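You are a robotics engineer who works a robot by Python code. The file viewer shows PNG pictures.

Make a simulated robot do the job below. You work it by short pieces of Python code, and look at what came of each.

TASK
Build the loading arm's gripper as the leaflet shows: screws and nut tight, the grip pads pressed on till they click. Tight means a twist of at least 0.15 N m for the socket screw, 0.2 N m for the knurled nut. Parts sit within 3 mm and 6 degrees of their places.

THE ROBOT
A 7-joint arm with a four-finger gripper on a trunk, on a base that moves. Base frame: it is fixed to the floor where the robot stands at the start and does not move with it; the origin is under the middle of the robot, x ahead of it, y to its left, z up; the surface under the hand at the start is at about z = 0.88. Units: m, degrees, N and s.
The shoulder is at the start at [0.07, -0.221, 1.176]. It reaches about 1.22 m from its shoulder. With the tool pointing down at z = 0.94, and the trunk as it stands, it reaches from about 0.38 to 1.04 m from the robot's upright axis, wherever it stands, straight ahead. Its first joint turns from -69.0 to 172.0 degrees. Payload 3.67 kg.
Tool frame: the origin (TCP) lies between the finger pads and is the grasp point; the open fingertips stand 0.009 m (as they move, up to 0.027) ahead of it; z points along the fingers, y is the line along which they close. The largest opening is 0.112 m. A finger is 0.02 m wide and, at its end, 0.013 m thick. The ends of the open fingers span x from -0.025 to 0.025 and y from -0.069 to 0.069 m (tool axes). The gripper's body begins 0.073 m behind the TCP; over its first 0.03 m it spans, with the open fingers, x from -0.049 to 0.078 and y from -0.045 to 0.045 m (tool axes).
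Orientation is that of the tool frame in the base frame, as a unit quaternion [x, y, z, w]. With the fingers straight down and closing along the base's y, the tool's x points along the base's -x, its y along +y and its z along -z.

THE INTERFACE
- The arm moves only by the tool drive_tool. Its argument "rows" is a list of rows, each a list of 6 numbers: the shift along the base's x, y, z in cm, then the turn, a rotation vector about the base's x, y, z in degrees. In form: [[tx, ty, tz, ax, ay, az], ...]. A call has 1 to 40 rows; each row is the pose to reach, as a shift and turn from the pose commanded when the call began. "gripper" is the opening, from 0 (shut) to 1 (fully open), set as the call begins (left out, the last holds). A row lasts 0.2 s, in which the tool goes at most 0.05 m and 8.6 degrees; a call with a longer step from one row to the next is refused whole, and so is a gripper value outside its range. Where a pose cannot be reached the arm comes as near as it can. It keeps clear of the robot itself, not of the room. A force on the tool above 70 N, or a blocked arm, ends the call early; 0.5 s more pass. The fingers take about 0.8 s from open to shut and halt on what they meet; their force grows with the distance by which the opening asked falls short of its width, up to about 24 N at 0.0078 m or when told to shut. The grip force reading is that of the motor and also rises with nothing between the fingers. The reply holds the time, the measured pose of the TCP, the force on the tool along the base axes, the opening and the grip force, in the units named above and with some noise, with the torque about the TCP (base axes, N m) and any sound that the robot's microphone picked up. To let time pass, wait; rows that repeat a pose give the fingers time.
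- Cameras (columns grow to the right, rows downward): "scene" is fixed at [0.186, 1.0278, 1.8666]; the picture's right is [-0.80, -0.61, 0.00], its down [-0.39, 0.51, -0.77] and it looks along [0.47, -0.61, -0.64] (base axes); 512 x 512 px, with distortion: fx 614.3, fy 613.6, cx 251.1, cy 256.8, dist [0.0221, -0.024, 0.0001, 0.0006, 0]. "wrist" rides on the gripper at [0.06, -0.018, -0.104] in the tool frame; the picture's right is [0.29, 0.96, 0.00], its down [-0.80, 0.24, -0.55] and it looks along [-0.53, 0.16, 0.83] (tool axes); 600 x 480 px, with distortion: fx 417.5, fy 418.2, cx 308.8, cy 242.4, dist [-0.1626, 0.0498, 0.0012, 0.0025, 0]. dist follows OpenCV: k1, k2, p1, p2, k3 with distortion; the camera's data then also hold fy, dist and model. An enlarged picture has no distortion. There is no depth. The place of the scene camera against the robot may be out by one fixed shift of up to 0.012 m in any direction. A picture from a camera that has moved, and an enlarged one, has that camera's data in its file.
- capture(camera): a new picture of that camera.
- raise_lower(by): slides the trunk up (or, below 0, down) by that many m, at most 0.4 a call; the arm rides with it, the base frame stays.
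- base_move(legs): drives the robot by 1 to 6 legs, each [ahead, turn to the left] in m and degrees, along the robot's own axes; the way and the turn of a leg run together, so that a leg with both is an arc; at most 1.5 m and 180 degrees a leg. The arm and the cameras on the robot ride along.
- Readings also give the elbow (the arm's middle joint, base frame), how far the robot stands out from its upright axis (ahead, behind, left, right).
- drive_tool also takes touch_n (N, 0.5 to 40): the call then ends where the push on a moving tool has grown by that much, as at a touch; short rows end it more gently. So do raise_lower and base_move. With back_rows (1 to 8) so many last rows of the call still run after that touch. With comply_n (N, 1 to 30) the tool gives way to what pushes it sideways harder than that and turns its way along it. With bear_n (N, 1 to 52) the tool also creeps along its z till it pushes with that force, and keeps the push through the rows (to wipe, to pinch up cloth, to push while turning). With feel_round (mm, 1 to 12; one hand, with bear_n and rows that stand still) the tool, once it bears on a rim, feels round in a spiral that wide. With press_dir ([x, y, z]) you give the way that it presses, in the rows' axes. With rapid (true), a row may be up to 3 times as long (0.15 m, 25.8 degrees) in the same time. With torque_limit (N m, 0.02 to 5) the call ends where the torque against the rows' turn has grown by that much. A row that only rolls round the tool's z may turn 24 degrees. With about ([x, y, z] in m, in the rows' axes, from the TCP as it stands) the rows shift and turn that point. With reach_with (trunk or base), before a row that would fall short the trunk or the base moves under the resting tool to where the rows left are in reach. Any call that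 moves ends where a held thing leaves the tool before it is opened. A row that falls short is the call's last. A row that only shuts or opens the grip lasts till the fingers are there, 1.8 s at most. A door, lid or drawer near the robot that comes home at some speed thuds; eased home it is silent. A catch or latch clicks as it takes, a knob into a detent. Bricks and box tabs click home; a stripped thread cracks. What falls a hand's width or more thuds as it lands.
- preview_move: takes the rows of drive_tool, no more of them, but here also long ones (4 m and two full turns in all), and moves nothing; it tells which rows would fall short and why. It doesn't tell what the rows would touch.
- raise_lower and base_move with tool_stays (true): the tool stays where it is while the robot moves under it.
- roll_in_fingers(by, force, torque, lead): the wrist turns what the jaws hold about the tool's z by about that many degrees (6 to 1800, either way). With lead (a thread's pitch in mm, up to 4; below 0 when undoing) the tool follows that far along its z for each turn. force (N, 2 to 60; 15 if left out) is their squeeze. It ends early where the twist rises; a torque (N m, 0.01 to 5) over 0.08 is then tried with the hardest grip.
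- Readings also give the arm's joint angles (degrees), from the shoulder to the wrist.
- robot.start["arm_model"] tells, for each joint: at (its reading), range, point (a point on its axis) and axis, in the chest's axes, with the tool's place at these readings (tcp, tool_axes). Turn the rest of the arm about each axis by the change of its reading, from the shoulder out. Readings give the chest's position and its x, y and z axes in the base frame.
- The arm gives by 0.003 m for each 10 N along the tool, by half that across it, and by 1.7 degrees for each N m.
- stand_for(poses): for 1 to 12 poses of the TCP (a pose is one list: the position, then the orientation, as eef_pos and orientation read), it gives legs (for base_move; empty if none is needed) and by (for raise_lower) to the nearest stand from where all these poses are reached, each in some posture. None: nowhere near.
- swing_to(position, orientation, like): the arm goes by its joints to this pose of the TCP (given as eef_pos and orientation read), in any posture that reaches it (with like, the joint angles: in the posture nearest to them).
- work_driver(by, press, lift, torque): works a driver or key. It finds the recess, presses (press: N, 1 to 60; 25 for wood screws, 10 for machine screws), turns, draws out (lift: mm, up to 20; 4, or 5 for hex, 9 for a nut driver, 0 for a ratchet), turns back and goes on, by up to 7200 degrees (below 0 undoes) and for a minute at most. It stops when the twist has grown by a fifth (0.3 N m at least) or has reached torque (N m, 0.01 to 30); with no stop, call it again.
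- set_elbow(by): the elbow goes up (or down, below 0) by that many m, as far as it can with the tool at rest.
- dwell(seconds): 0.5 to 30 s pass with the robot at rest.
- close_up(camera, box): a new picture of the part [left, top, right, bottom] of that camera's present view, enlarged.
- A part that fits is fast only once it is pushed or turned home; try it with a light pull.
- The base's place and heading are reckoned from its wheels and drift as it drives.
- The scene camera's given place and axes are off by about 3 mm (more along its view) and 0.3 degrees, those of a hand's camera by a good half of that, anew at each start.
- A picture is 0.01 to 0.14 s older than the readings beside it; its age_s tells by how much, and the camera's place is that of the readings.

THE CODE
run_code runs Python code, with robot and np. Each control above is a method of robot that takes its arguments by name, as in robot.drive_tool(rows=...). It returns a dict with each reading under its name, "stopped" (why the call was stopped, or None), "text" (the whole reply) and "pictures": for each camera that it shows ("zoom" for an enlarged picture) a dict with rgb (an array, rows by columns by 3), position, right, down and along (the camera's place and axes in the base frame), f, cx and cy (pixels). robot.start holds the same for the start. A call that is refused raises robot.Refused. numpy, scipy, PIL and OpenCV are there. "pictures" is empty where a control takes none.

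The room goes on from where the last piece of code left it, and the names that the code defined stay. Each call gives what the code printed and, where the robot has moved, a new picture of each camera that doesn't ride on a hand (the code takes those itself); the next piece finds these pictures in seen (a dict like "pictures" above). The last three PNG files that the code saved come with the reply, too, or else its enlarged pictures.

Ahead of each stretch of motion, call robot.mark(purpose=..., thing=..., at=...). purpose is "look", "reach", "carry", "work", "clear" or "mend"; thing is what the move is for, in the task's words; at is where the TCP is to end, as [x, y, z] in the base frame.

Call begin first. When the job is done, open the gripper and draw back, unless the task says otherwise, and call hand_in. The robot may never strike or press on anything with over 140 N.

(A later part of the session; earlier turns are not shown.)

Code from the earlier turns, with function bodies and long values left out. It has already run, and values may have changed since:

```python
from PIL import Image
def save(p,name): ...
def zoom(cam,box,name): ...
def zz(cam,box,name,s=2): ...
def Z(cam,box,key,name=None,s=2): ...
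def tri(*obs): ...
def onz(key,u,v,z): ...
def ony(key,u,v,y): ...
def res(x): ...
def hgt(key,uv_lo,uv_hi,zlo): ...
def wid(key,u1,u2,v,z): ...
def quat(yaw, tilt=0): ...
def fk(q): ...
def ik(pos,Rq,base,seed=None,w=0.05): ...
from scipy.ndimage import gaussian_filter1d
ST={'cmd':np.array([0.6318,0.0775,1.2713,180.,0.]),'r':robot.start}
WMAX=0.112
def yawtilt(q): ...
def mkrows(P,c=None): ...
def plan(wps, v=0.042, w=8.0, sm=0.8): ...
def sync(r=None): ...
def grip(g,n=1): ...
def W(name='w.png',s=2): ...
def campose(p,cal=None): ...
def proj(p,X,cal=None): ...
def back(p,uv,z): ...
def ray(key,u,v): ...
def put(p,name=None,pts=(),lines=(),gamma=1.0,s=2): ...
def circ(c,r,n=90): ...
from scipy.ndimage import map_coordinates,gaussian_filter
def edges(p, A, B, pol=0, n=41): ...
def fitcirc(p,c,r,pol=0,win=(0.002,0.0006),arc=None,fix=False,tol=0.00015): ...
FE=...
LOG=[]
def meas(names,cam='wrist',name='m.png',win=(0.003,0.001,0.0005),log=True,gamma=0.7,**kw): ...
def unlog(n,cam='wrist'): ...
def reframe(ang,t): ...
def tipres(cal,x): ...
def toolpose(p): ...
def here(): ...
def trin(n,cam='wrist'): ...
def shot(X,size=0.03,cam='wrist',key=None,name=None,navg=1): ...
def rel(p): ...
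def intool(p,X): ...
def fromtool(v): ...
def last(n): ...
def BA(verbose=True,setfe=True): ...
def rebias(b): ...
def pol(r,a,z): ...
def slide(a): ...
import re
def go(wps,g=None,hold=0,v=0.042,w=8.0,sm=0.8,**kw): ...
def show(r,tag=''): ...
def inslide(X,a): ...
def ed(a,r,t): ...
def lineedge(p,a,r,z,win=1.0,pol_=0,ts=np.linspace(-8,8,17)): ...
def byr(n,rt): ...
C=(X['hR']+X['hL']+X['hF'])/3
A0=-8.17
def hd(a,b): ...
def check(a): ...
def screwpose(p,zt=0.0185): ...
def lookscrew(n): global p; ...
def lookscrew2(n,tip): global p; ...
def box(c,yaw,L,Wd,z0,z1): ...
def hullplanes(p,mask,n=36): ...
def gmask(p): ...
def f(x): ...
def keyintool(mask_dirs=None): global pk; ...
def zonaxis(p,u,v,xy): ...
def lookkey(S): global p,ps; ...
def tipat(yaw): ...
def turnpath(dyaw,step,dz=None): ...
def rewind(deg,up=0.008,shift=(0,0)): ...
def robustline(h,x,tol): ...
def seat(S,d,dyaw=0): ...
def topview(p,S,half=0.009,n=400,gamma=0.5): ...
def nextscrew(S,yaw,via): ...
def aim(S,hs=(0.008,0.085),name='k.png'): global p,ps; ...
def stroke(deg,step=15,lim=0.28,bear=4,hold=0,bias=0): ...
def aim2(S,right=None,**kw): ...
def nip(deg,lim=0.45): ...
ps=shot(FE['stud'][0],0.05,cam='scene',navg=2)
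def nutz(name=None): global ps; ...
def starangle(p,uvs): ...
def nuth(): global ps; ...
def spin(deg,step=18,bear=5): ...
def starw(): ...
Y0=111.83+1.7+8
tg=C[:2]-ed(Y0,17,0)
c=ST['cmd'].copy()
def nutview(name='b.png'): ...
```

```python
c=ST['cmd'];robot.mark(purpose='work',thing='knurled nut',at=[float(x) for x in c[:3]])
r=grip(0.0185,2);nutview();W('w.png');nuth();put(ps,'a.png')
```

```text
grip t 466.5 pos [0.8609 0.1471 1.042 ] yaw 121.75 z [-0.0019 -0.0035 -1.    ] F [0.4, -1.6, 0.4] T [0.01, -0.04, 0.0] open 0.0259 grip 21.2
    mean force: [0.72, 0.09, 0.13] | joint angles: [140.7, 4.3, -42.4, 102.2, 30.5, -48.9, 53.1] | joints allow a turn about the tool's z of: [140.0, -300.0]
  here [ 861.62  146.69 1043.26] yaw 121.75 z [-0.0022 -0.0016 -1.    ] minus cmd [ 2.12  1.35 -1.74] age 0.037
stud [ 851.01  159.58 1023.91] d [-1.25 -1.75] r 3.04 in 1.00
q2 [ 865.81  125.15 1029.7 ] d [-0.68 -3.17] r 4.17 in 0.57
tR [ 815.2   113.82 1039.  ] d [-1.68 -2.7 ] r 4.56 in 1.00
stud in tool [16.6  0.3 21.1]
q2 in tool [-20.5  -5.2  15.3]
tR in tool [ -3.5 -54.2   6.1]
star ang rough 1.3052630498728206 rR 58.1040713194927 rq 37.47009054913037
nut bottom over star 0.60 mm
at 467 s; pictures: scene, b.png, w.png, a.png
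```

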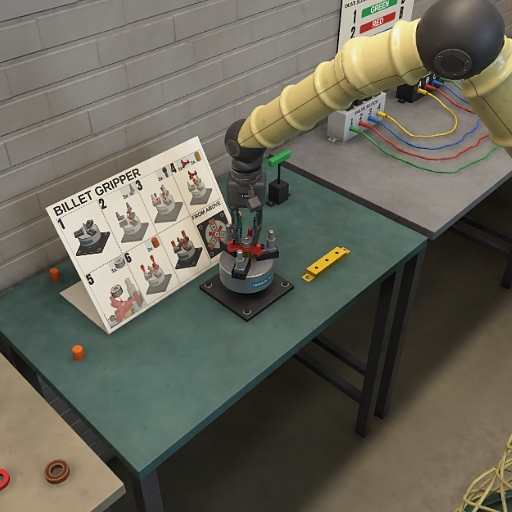

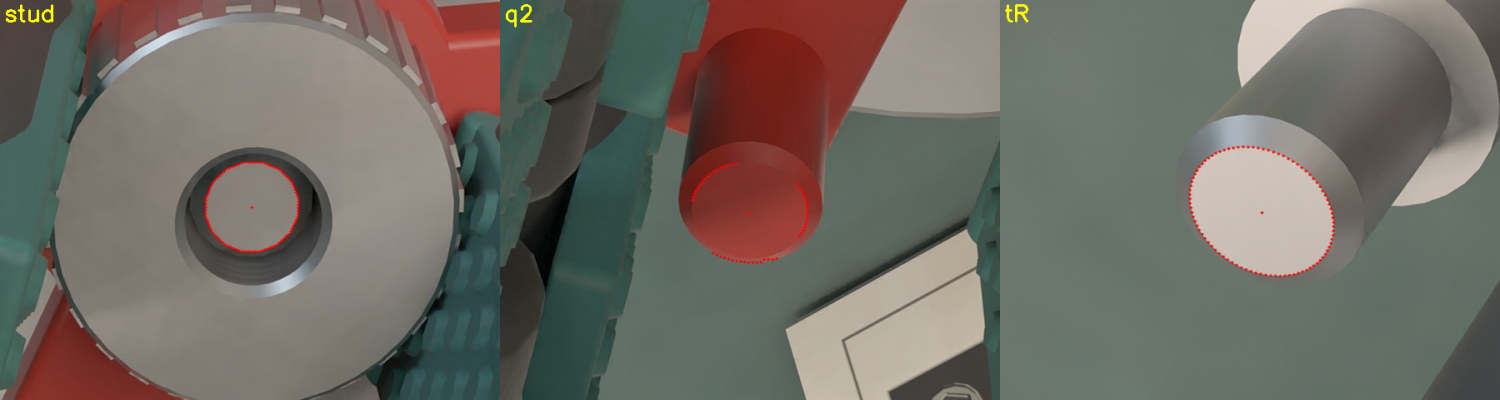

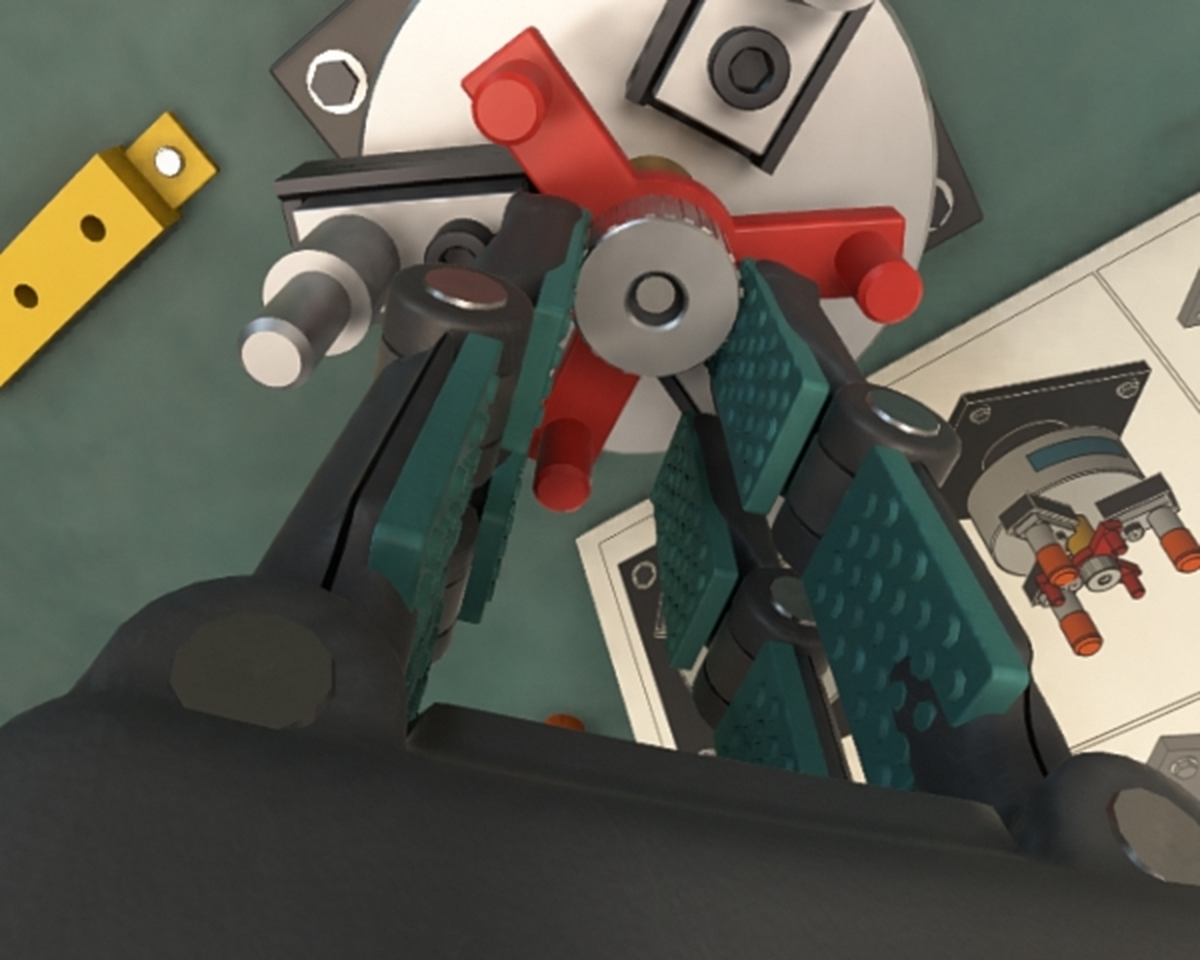

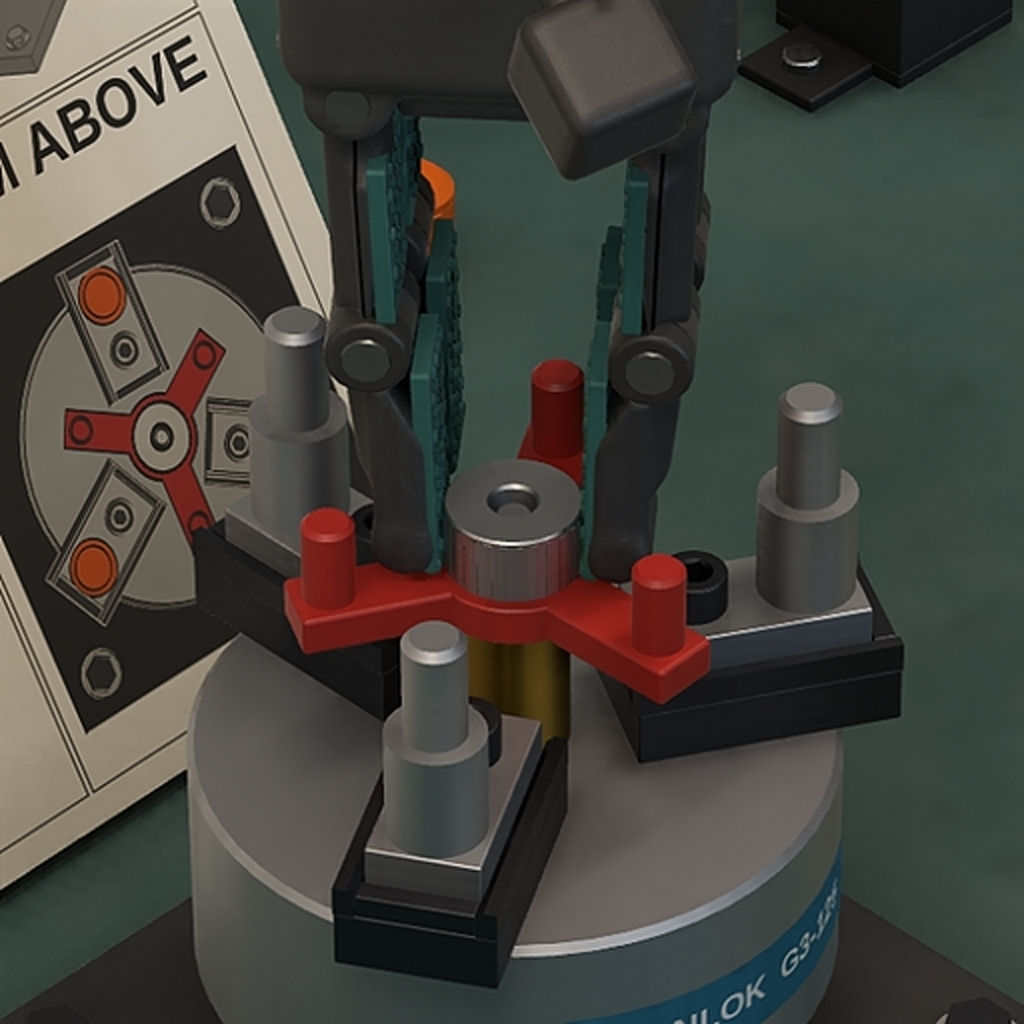

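```python
KT=np.array([0.0168,0,0.0225])
def nuttq(r):
    v=tipat(ST['cmd'][3]);F=np.array(r.get('mean_force',r['force']));m=re.search(r'mean force: (\[.*?\])',r['text'])
    if m: F=np.array(eval(m.group(1)))
    T=r['wrist_torque'][2]-(v[0]*F[1]-v[1]*F[0]);print('twist about the stud %.3f'%T,'F',F);return T
def nstroke(deg,step=3,lim=0.45,hold=2):
    Q=turnpath(-deg,step,dz=0);c0=ST['cmd'].copy();Q=np.array(list(Q)+[Q[-1]]*hold)
    r=show(robot.drive_tool(rows=mkrows(Q),torque_limit=lim),'nstroke');ST['cmd']=Q[-1].copy()
    if r['stopped']:
        y=yawtilt(r['orientation'])[0];y=c0[3]+(y-c0[3]+180)%360-180;ST['cmd']=np.r_[c0[:3]+tipat(c0[3])-tipat(y),y,0]
    nuttq(r);return r
ps0=shot(FE['stud'][0],0.05,cam='scene',navg=4);pw0=shot(FE['stud'][0],0.035,navg=2)
r=nstroke(18);nutview();W('w.png');nuth();put(ps,'a.png')
```

```text
nstroke t 468.8 pos [0.8569 0.1444 1.0429] yaw 103.81 z [ 0.0016 -0.0012 -1.    ] F [0.6, -1.4, 1.0] T [-0.04, -0.01, -0.04] open 0.0258 grip 20.1
    mean force: [-0.08, -0.74, 0.12] | joint angles: [138.7, 1.5, -45.4, 103.2, 36.0, -50.4, 66.6] | joints allow a turn about the tool's z of: [130.0, -320.0]
twist about the stud -0.044 F [-0.08 -0.74  0.12]
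  here [ 856.45  144.31 1043.86] yaw 103.83 z [ 0.0003 -0.0028 -1.    ] minus cmd [ 1.81  0.98 -1.14] age 0.044
stud [ 850.88  160.01 1023.91] d [-1.39 -1.32] r 3.03 in 1.00
q2 [ 865.36  125.73 1029.7 ] d [-1.12 -2.6 ] r 4.07 in 0.77
tR [ 815.1   114.36 1039.  ] d [-1.78 -2.16] r 4.57 in 0.72
stud in tool [17.1  0.3 21.1]
q2 in tool [-19.6   6.2  15.3]
tR in tool [-18.7 -45.3   6. ]
star ang rough 0.9866795118693688 rR 57.99743220776339 rq 37.21839408698604
nut bottom over star 0.55 mm
at 469 s; pictures: scene, b.png, w.png, a.png
```

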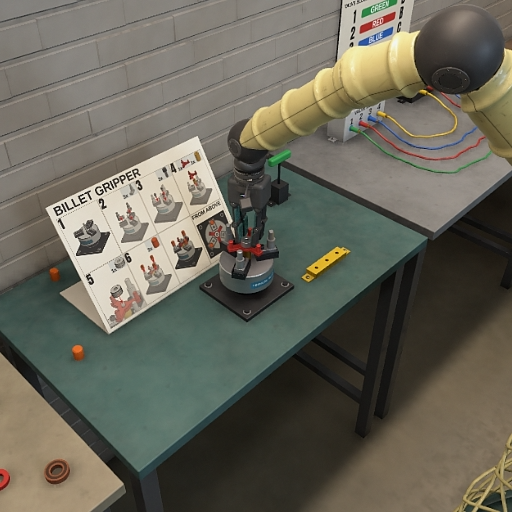

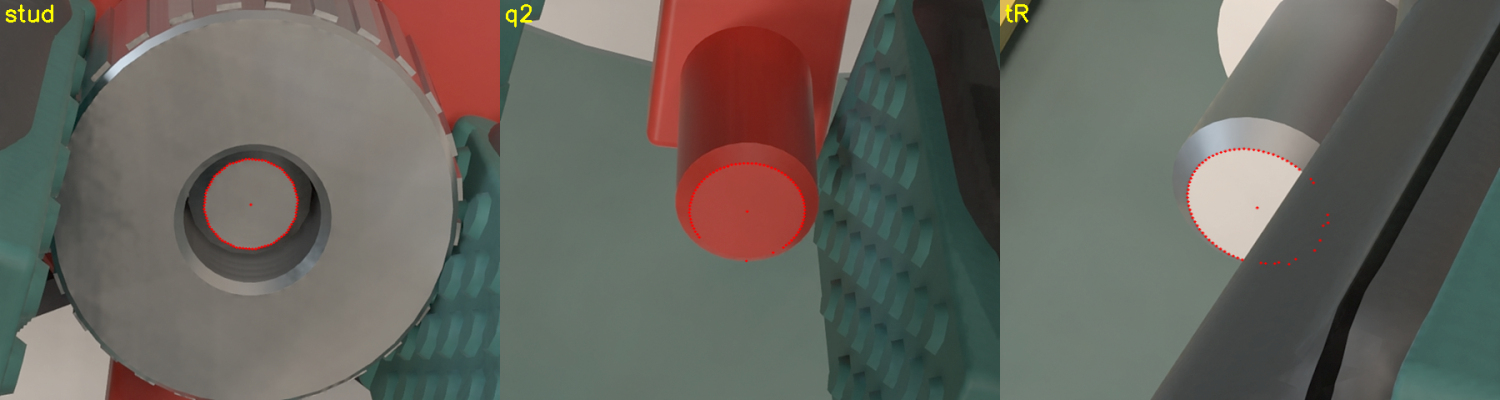

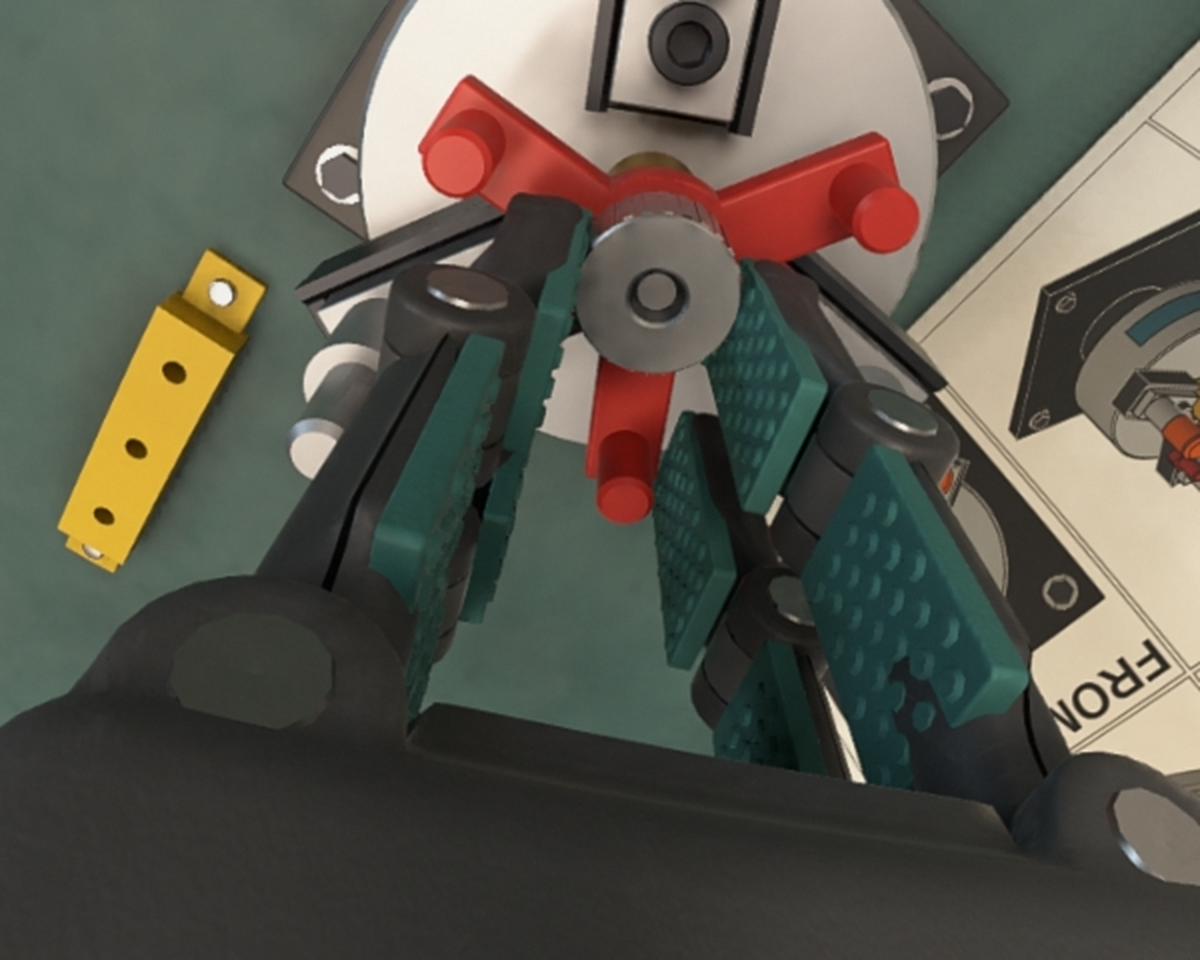

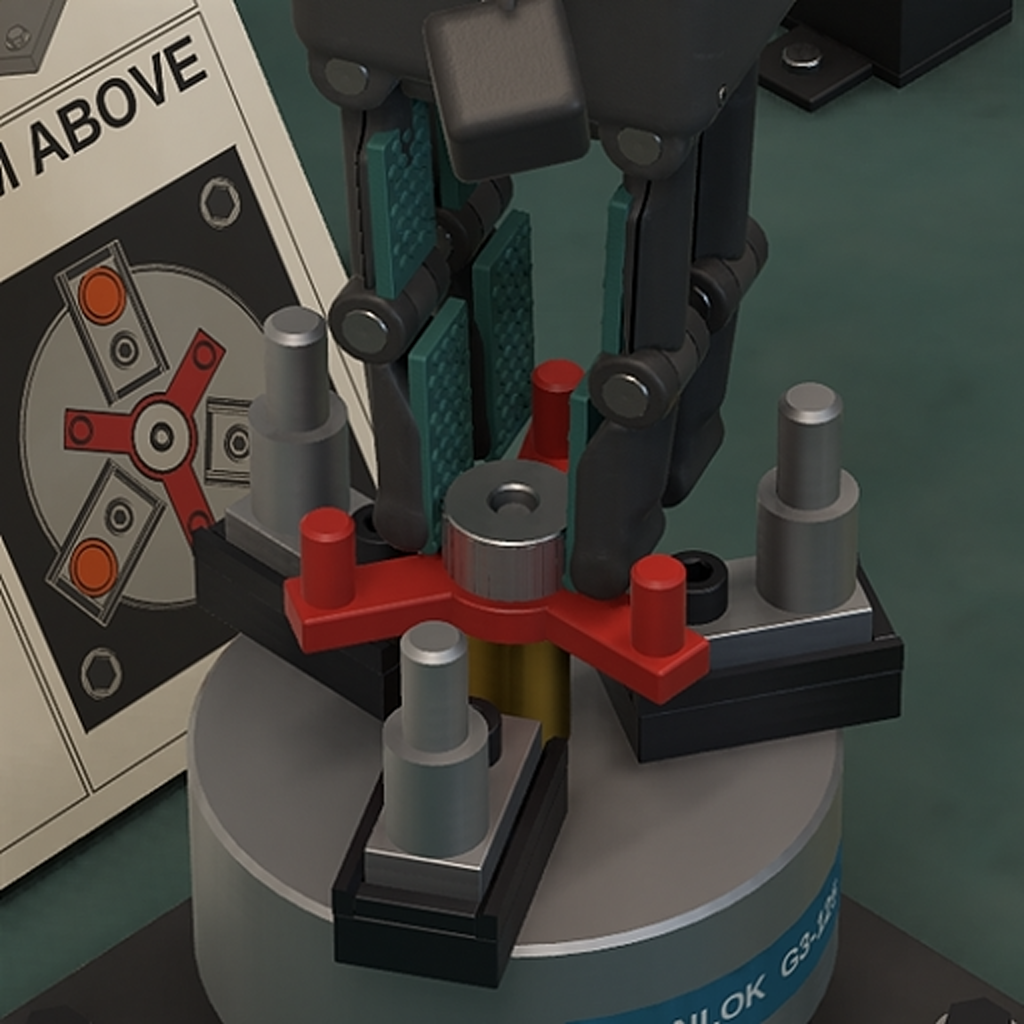

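```python
FE['ntop']=[np.array([C[0],C[1],1.0275]),0.01258,-1];FE['nhole']=[np.array([C[0],C[1],1.0275]),0.0049,1]
for k in range(3): FE['q%d'%k][2]=0
meas(['q0','q1','q2','nhole','ntop','tL'],cam='scene',name='a.png',win=(0.0015,0.0006,0.0003))
off=np.array([-0.0013,-0.0017,0])
for n in ['q0','q1','q2','nhole','ntop']: FE[n][0]=FE[n][0]+off
meas(['q0','q1','q2','nhole','ntop','stud'],cam='wrist',name='b.png',win=(0.0015,0.0006,0.0003))
for n in ['q0','q1','q2','nhole','ntop']: FE[n][0]=FE[n][0]-off
```

```text
q0 [ 873.24  190.23 1029.7 ] d [-0.26 -0.05] r 4.88 in 0.47
q1 [ 816.02  165.43 1029.7 ] d [-0.32  0.05] r 4.84 in 0.51
q2 [ 865.93  128.31 1029.7 ] d [-0.55 -0.01] r 4.82 in 0.69
nhole [ 851.85  161.63 1027.5 ] d [-0.26  0.3 ] r 4.95 in 0.48
ntop [ 851.42  162.29 1027.5 ] d [-0.69  0.96] r 13.04 in 0.57
tL [ 830.97  213.8  1039.  ] d [ 0.06 -0.44] r 4.49 in 0.89
q0 [ 872.56  188.59 1029.7 ] d [0.36 0.01] r 5.02 in 0.32
q1 [ 814.85  163.32 1029.7 ] d [-0.19 -0.37] r 4.39 in 0.67
q2 [ 864.93  126.36 1029.7 ] d [-0.25 -0.26] r 5.02 in 0.37
nhole [ 850.48  160.63 1027.5 ] d [-0.32  1.  ] r 4.54 in 0.78
ntop [ 850.52  160.46 1027.5 ] d [-0.29  0.83] r 12.88 in 0.72
stud [ 850.88  160.01 1023.91] d [-1.39 -1.32] r 3.03 in 1.00
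at 469 s; pictures: a.png, b.png
```

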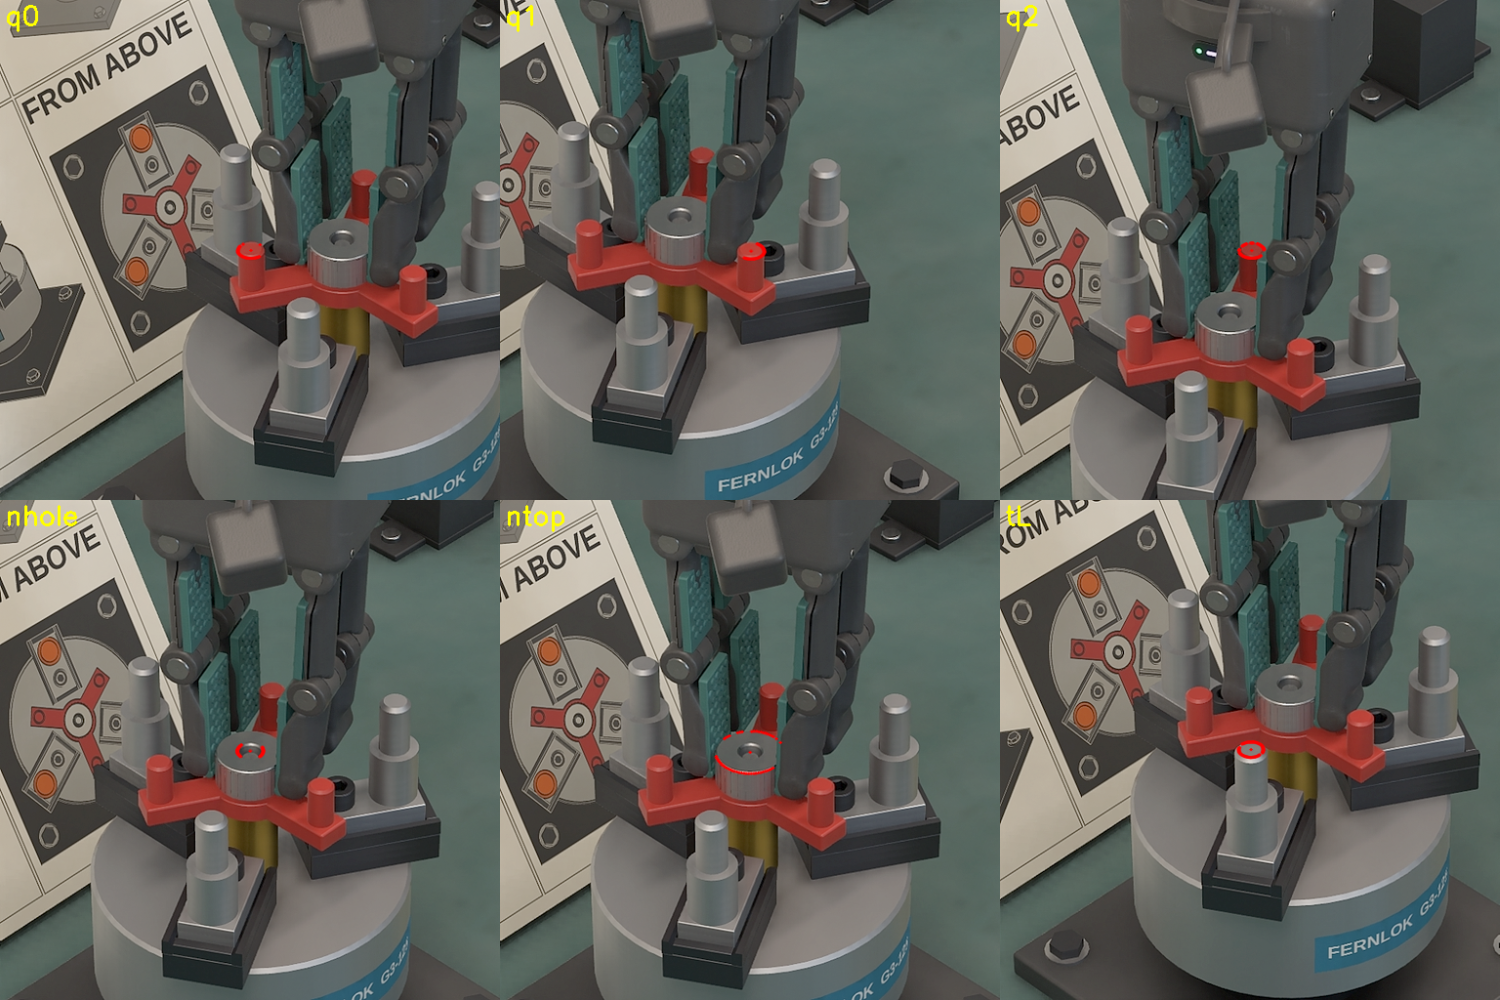

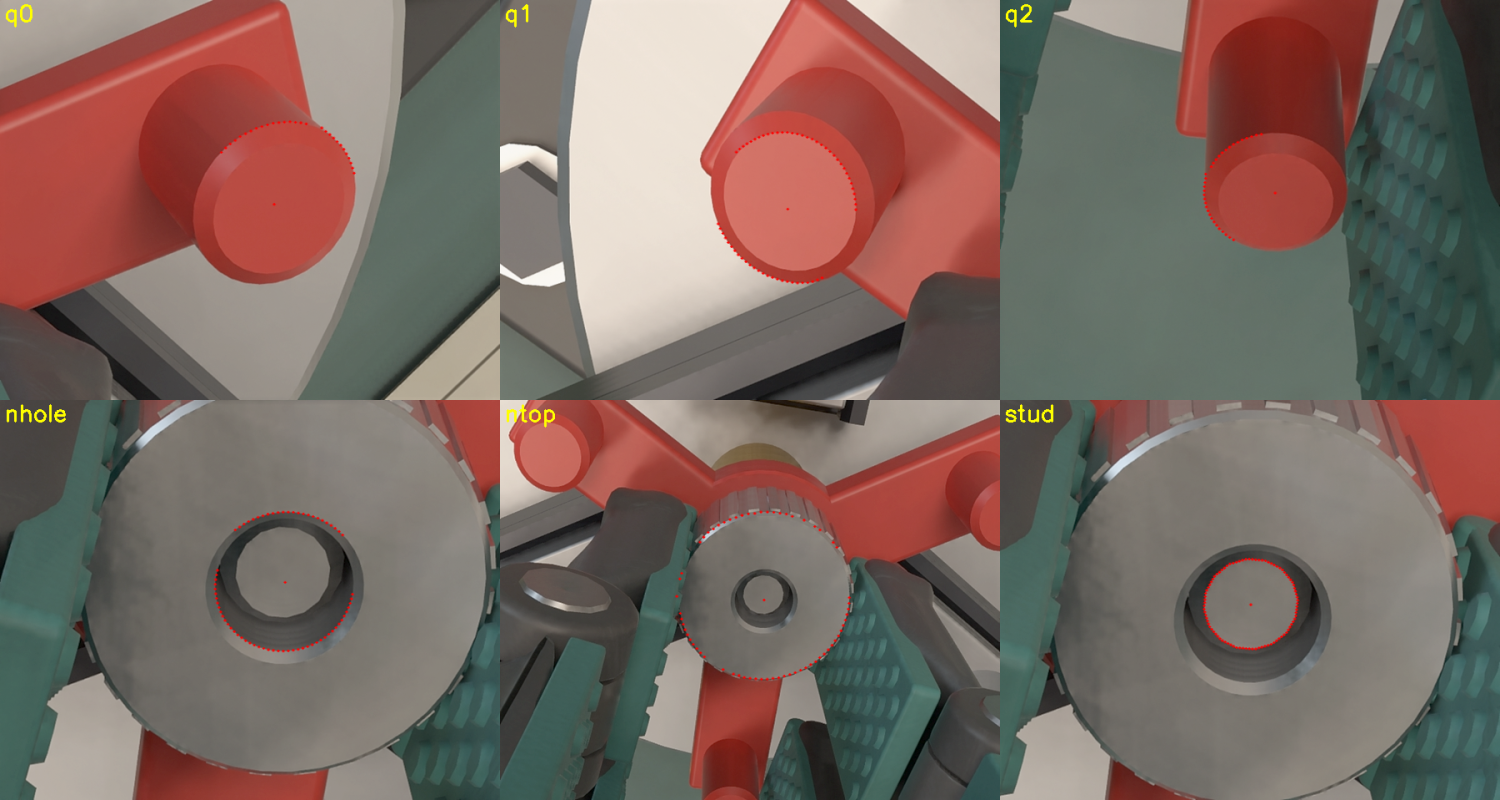

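```python
for n in ['q0','q1','q2','nhole','ntop','tL','stud']: LOG[:]=[l for l in LOG if not(l['n']==n and l['p']['t']==ST['r']['t'])]
for k in range(3): FE['q%d'%k][2]=-1
def regrip(deg=20):
    c=ST['cmd'].copy();Q=np.array([c,c]+list(turnpath(deg,7,dz=0)));Q=np.array(list(Q)+[Q[-1]])
    r=robot.drive_tool(rows=mkrows(Q),gripper=0.0305/WMAX);ST['cmd']=Q[-1].copy();ST['r']=r
    if r['stopped']: show(r);raise RuntimeError
    return r
def quick():
    o={}
    for n in ['stud','q2']:
        c,rr,po=FE[n];p=shot(c,size=4.5*rr,navg=1);c2,r2,uv,fr=fitcirc(p,c+[-0.0013,-0.0017,0],rr,po,(0.002,0.0008,0.0004));o[n]=intool(p,c2)*1e3
    print({k:np.round(v,1) for k,v in o.items()});return o
regrip(20);o=quick()
if abs(o['stud'][1])<1.3 and abs(o['q2'][1]-o['stud'][1])<7.4:
    grip(0.017,1);r=nstroke(20,step=4);quick()
nuth();put(ps,'a.png')
```

```text
{'stud': array([15.3, -0.7, 21.1]), 'q2': array([-20.8,  -7.8,  15.4])}
grip t 471.4 pos [0.8602 0.1468 1.0426] yaw 123.90 z [-0.0027 -0.0008 -1.    ] F [-0.7, -1.2, 0.3] T [0.03, 0.01, 0.02] open 0.0257 grip 19.9
    mean force: [-0.38, -0.06, -0.03] | joint angles: [140.8, 4.4, -42.2, 102.1, 30.2, -48.8, 51.3] | joints allow a turn about the tool's z of: [140.0, -300.0]
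nstroke t 473.5 pos [0.857  0.1442 1.043 ] yaw 103.81 z [-0.0053 -0.0035 -1.    ] F [-3.2, -0.1, 0.3] T [-0.02, -0.02, 0.11] open 0.0257 grip 19.6
    mean force: [-3.29, -0.57, -0.47] | joint angles: [138.5, 1.5, -45.6, 102.9, 36.1, -51.0, 66.5] | joints allow a turn about the tool's z of: [130.0, -320.0]
twist about the stud 0.054 F [-3.29 -0.57 -0.47]
{'stud': array([17.3,  0.2, 21.1]), 'q2': array([-19.5,   6. ,  15.3])}
nut bottom over star 0.55 mm
at 474 s; pictures: scene, a.png
```

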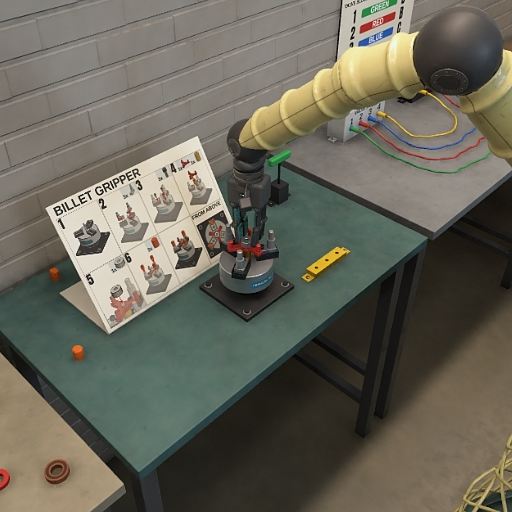

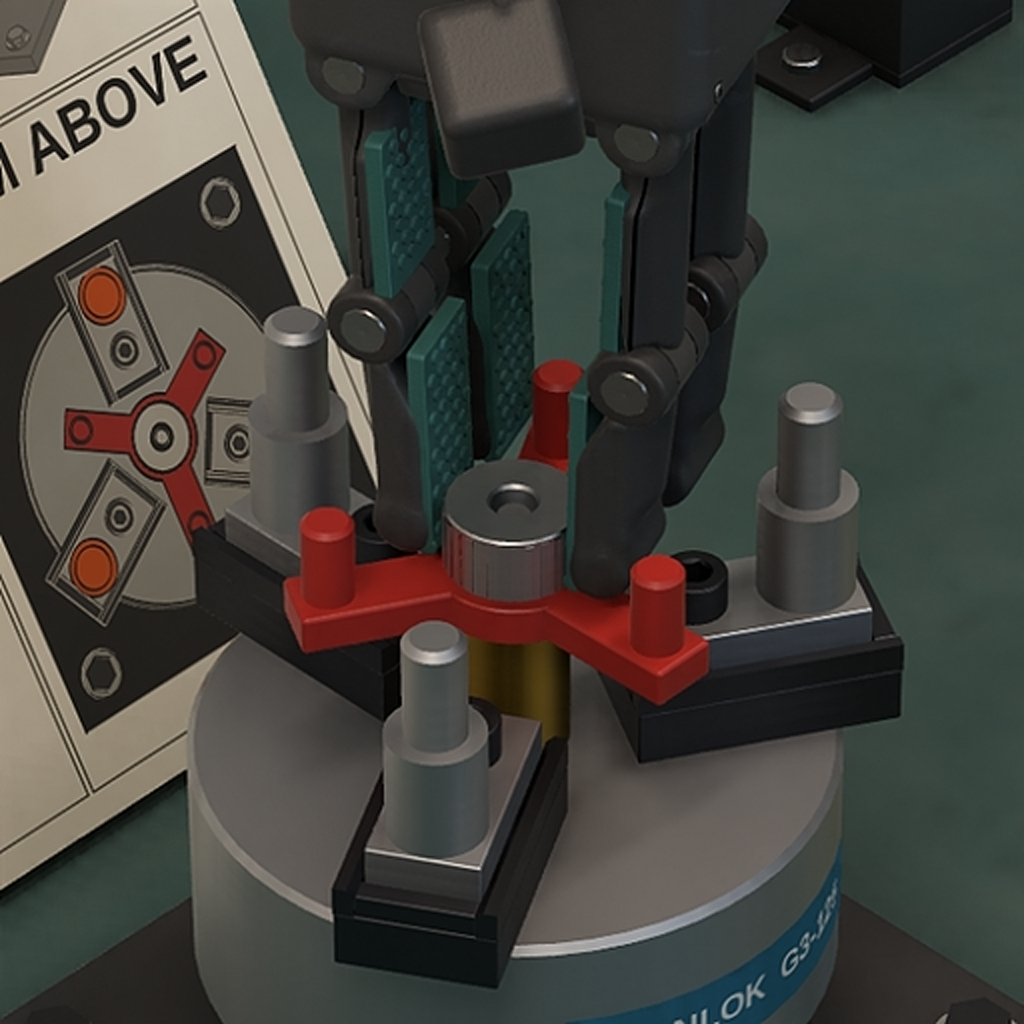

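```python
for i in range(4):
    regrip(20);o=quick()
    if not(abs(o['stud'][1])<1.4 and abs(o['q2'][1]-o['stud'][1])<7.6): print('halt');break
    grip(0.017,1);r=nstroke(20,step=4);o=quick();T=nuttq(r);nuth()
    if r['stopped'] or T>0.15 or o['q2'][1]-o['stud'][1]<5.0: break
put(ps,'a.png')
```

```text
{'stud': array([17.8, -0.1, 21.1]), 'q2': array([-18.8,  -7. ,  15.3])}
grip t 476.4 pos [0.8618 0.1455 1.043 ] yaw 123.79 z [-0.0044  0.0046 -1.    ] F [-1.8, 0.9, 0.9] T [0.01, -0.03, 0.07] open 0.0257 grip 23.5
    mean force: [0.05, 0.28, 0.35] | joint angles: [141.1, 4.9, -42.0, 102.0, 29.8, -48.9, 51.5] | joints allow a turn about the tool's z of: [150.0, -300.0]
nstroke t 478.9 pos [0.8563 0.1425 1.0433] yaw 104.13 z [-0.0068 -0.0023 -1.    ] F [-3.6, -2.9, 0.6] T [-0.01, 0.06, 0.2] open 0.026 grip 23.5
    mean force: [-3.55, -1.83, -0.08] | joint angles: [138.4, 1.4, -45.9, 102.8, 36.4, -51.3, 65.9] | joints allow a turn about the tool's z of: [130.0, -320.0]
twist about the stud 0.135 F [-3.55 -1.83 -0.08]
{'stud': array([18.3,  0.1, 21.1]), 'q2': array([-18.3,   5.3,  15.3])}
twist about the stud 0.135 F [-3.55 -1.83 -0.08]
nut bottom over star 0.55 mm
{'stud': array([17.5,  0.2, 21.1]), 'q2': array([-19. ,  -6.8,  15.3])}
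grip t 482.4 pos [0.8609 0.1456 1.0439] yaw 123.64 z [-0.0062  0.0011 -1.    ] F [-2.2, -0.4, 0.4] T [-0.02, -0.01, -0.02] open 0.025 grip 23.9
    mean force: [-1.01, 0.02, -0.1] | joint angles: [140.9, 4.6, -42.4, 102.0, 30.2, -49.2, 51.3] | joints allow a turn about the tool's z of: [150.0, -300.0]
nstroke t 484.9 pos [0.8565 0.1449 1.0445] yaw 104.22 z [-0.0021 -0.006  -1.    ] F [-3.8, -1.1, 0.0] T [0.0, 0.05, 0.19] open 0.0261 grip 24.0
    mean force: [-4.11, -0.5, -0.45] | joint angles: [138.5, 1.3, -45.7, 102.9, 36.1, -51.0, 66.3] | joints allow a turn about the tool's z of: [130.0, -320.0]
twist about the stud 0.121 F [-4.11 -0.5  -0.45]
{'stud': array([17.6,  0.1, 21. ]), 'q2': array([-19.1,   5.1,  15.4])}
twist about the stud 0.121 F [-4.11 -0.5  -0.45]
nut bottom over star 0.50 mm
at 485 s; pictures: scene, a.png
```

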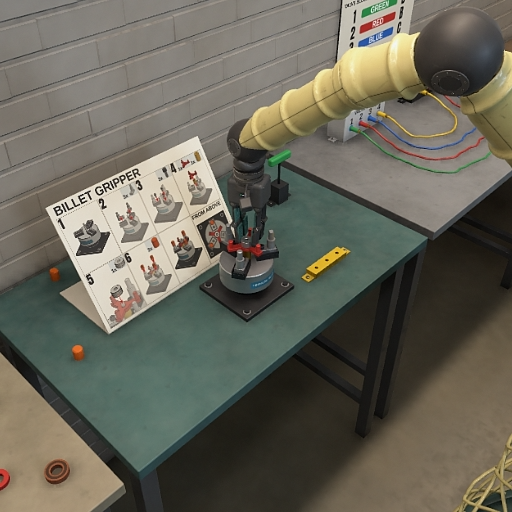

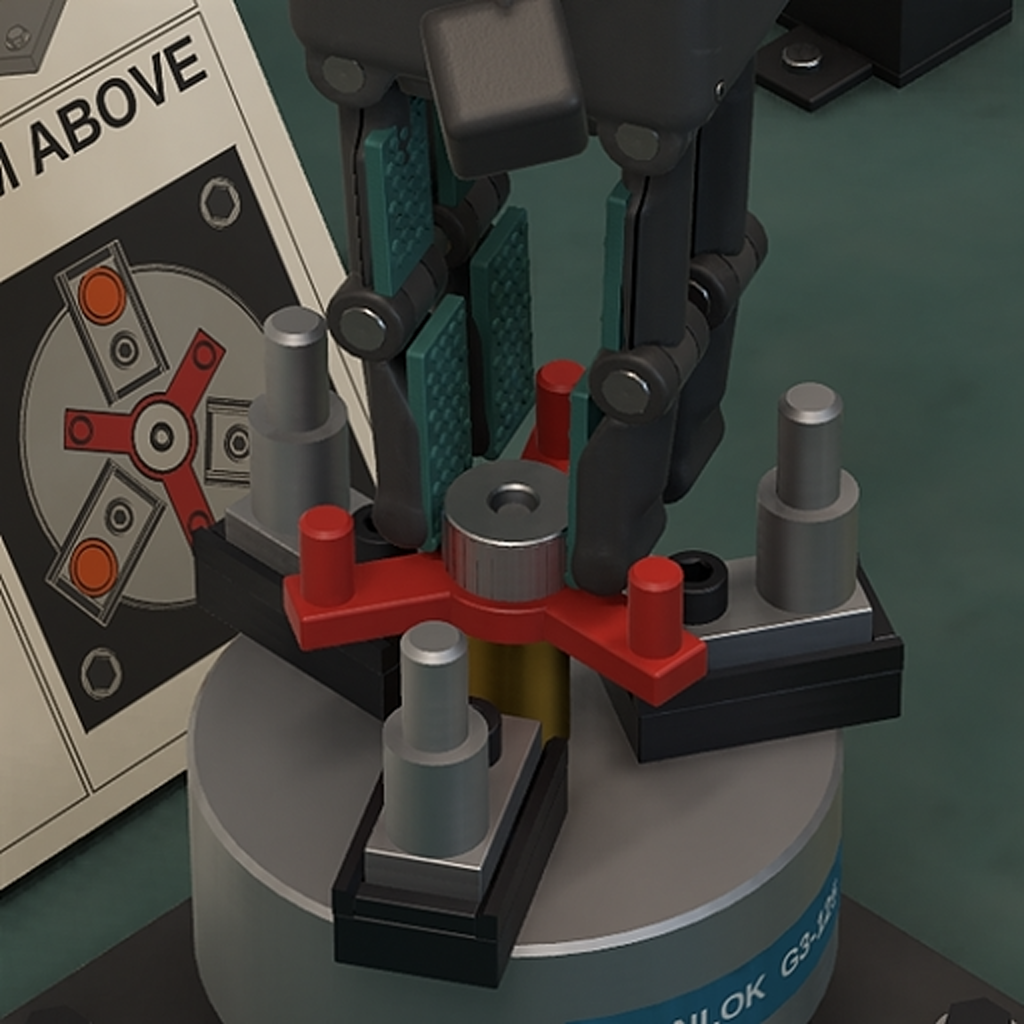

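```python
def nutpolar(p=None):
    if p is None: p=shot(FE['stud'][0],0.035,navg=6)
    c2,r2,uv,fr=fitcirc(p,FE['stud'][0]+[-0.0013,-0.0017,0],0.003,-1,(0.002,0.0008,0.0004))
    c=np.r_[c2[:2],1.0272];c3,r3,uv,fr=fitcirc(p,c,0.0127,0,(0.0006,0.0003));print('nut rim',np.round(c3*1e3,2),r3,fr,'stud',np.round(c2*1e3,2))
    a=np.radians(np.arange(0,360,0.25));rs=np.arange(0.0055,0.0142,0.00003)
    X=np.stack([c3[0]+rs[:,None]*np.cos(a),c3[1]+rs[:,None]*np.sin(a),np.full((len(rs),len(a)),c3[2])],-1).reshape(-1,3);uv=proj(p,X)
    g=p['rgb'].astype(float).mean(-1);return map_coordinates(g,[uv[:,1],uv[:,0]],order=1).reshape(len(rs),len(a))
def hp(P): 
    D=gaussian_filter(P,1.5)-gaussian_filter(P,(18,30),mode=('nearest','wrap'));return np.clip(128+D*40,0,255).astype(np.uint8)
NP={0:nutpolar(pw0),4:nutpolar()}
def showpol(ks): Image.fromarray(np.vstack([np.vstack([hp(NP[k][:225]),np.clip(NP[k][225:]*1.5,0,255).astype(np.uint8)]) for k in ks])).save('c.png')
showpol([0,4])
r=robot.capture(camera='wrist');print(r['text'])
```

```text
nut rim [ 850.91  159.6  1027.2 ] 0.01275463662512246 0.8888888888888888 stud [ 850.98  159.58 1023.91]
nut rim [ 850.3   160.54 1027.2 ] 0.013053732512904303 0.6555555555555556 stud [ 850.47  160.3  1023.91]
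taken
at 485 s; pictures: c.png
```

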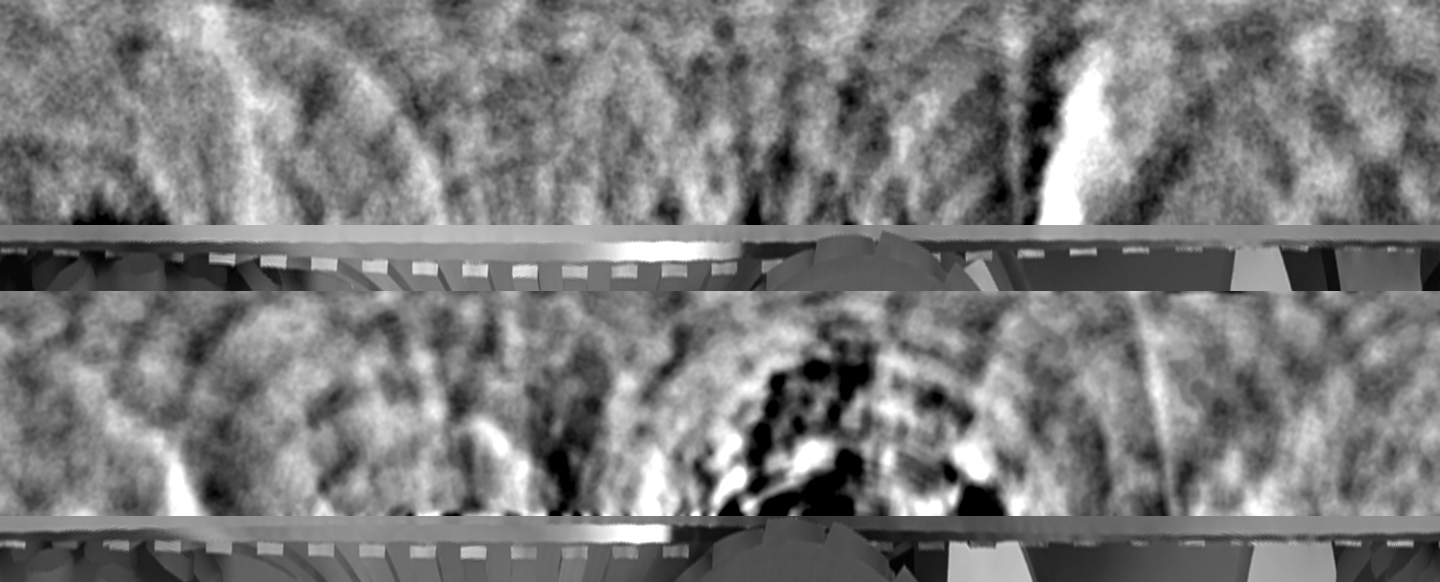

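```python
def nrm(P):
    P=P[10:210];D=gaussian_filter(P,(3,2.5),mode=('nearest','wrap'))-gaussian_filter(P,(12,10),mode=('nearest','wrap'));return D/np.sqrt(gaussian_filter(D*D,(25,25),mode=('nearest','wrap'))+0.02)
def ribphase(P):
    v=P[248:275,200:600].mean(0);v=v-gaussian_filter1d(v,40);a=np.radians(np.arange(200,600)*0.25);return np.degrees(np.angle((v*np.hanning(400)*np.exp(28j*a)).sum()))/28
def nutturn(a,b):
    A,B=nrm(NP[a]),nrm(NP[b]);c=np.fft.irfft((np.fft.rfft(A,axis=1)*np.conj(np.fft.rfft(B,axis=1))).sum(0),1440)/A.size
    pk=[i for i in range(1440) if abs(c[i])==np.abs(c[np.arange(i-10,i+11)%1440]).max()];pk.sort(key=lambda i:-abs(c[i]))
    print('clockwise by',[(i*0.25,round(c[i],3)) for i in pk[:4]],'ribs mod 12.857: %.1f'%((ribphase(NP[a])-ribphase(NP[b]))%12.857))
nutturn(0,4)
```

```text
clockwise by [(329.0, np.float64(-0.07)), (72.25, np.float64(0.069)), (18.0, np.float64(0.06)), (204.75, np.float64(0.054))] ribs mod 12.857: 0.9
at 485 s; pictures: none, as the robot has not moved
```

```python
ST['k']=4
def cyc():
    regrip(20);o=quick()
    if not(abs(o['stud'][1])<1.4 and abs(o['q2'][1]-o['stud'][1])<7.7): print('halt');return None
    grip(0.017,1);r=nstroke(20,step=4,lim=0.5);o=quick();T=nuttq(r);k=ST['k']=ST['k']+1;NP[k]=nutpolar();nutturn(k-1,k);return r,T,o
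x=cyc();nuth();put(ps,'a.png')
```

```text
{'stud': array([18.1,  0.4, 21. ]), 'q2': array([-18.4,  -7.1,  15.4])}
grip t 487.3 pos [0.8621 0.1449 1.0442] yaw 123.79 z [-0.0019 -0.0035 -1.    ] F [-0.4, 1.2, -0.1] T [0.03, 0.02, -0.03] open 0.0256 grip 18.4
    mean force: [-0.76, 0.18, 0.0] | joint angles: [141.0, 4.6, -42.2, 102.0, 29.7, -48.9, 51.6] | joints allow a turn about the tool's z of: [150.0, -290.0]
nstroke t 489.8 pos [0.8557 0.1442 1.0433] yaw 104.06 z [ 0.0032 -0.0025 -1.    ] F [-2.5, 0.2, 2.0] T [-0.01, 0.01, 0.14] open 0.026 grip 24.4
    mean force: [-1.32, -0.52, 0.81] | joint angles: [138.6, 1.3, -45.6, 103.1, 36.4, -50.7, 66.1] | joints allow a turn about the tool's z of: [130.0, -320.0]
twist about the stud 0.116 F [-1.32 -0.52  0.81]
{'stud': array([16.8,  0.3, 21.1]), 'q2': array([-20.3,   5.1,  15.3])}
twist about the stud 0.116 F [-1.32 -0.52  0.81]
nut rim [ 850.86  160.   1027.2 ] 0.012973920284583537 0.5777777777777777 stud [ 850.87  159.62 1023.91]
clockwise by [(357.75, np.float64(0.109)), (253.25, np.float64(0.074)), (100.5, np.float64(-0.06)), (4.0, np.float64(0.059))] ribs mod 12.857: 12.2
nut bottom over star 0.55 mm
at 490 s; pictures: scene, a.png
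```

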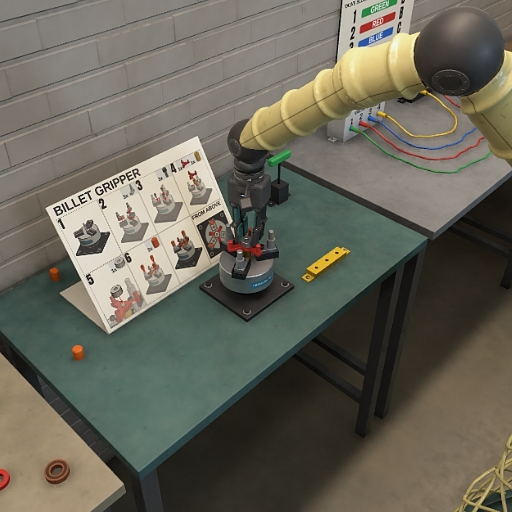

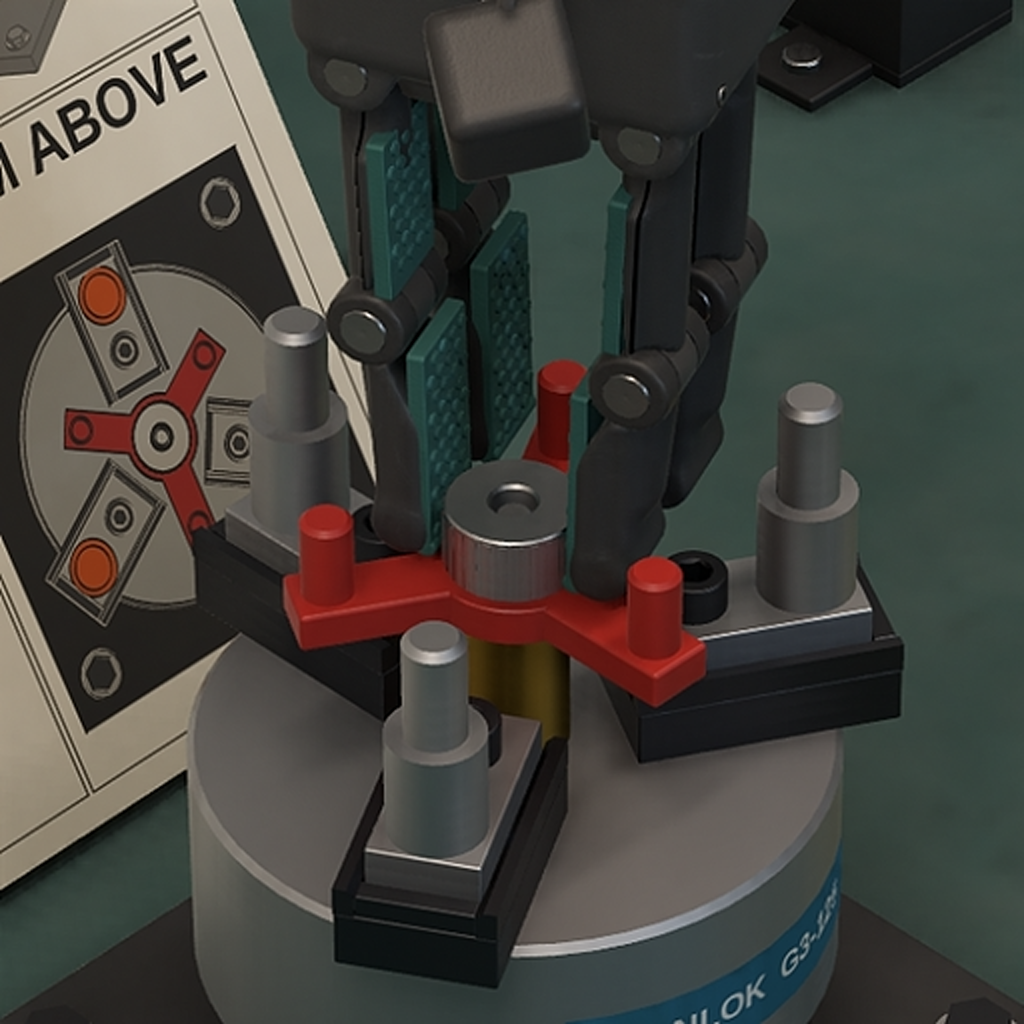

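```python
for i in range(3):
    r=robot.dwell(seconds=0.5);show(r);nuttq(r)
print(r['text'])
showpol([4,5])
```

```text
t 490.3 pos [0.8557 0.1442 1.0433] yaw 104.06 z [ 0.0044 -0.0009 -1.    ] F [-1.3, -1.0, 0.5] T [0.02, 0.04, 0.12] open 0.026 grip 24.3
    mean force: [-1.59, 0.42, 1.0] | joint angles: [138.6, 1.3, -45.6, 103.1, 36.5, -50.7, 66.1]
twist about the stud 0.096 F [-1.59  0.42  1.  ]
 t 490.8 pos [0.8557 0.1442 1.0433] yaw 104.06 z [ 0.0044 -0.0009 -1.    ] F [-1.6, 0.4, 0.5] T [0.03, 0.0, 0.1] open 0.026 grip 23.6
    mean force: [-1.94, -0.02, 1.12] | joint angles: [138.6, 1.3, -45.6, 103.1, 36.5, -50.6, 66.1]
twist about the stud 0.068 F [-1.94 -0.02  1.12]
 t 491.3 pos [0.8557 0.1442 1.0433] yaw 104.06 z [ 0.0044 -0.0009 -1.    ] F [-1.5, 1.2, 0.9] T [-0.01, -0.02, 0.1] open 0.026 grip 24.2
    mean force: [-2.12, -0.01, 0.54] | joint angles: [138.6, 1.3, -45.6, 103.1, 36.5, -50.6, 66.1]
twist about the stud 0.065 F [-2.12 -0.01  0.54]
t: 491.3
eef_pos: [0.8557, 0.1442, 1.0433]
orientation: [0.615, 0.788, 0.001, 0.002]
force: [-1.5, 1.2, 0.9]
mean force: [-2.12, -0.01, 0.54]
wrist_torque: [-0.01, -0.02, 0.1]
opening: 0.026
grip_force: 24.2
joint angles: [138.6, 1.3, -45.6, 103.1, 36.5, -50.6, 66.1]
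elbow: [0.4655, 0.1903, 1.5465]
trunk travel left (down, up): [-0.621, 0.219]
robot x, y, heading: [-0.0004, 0.0003, 53.5]
stands out: [0.692, 0.28, 0.3, 0.666]
chest position: [0.0009, -0.0007, 1.173]
chest axes: [[0.5993, 0.8005, 0.0], [-0.8005, 0.5993, 0.0002], [0.0002, -0.0001, 1.0]]
at 491 s; pictures: scene, c.png
```

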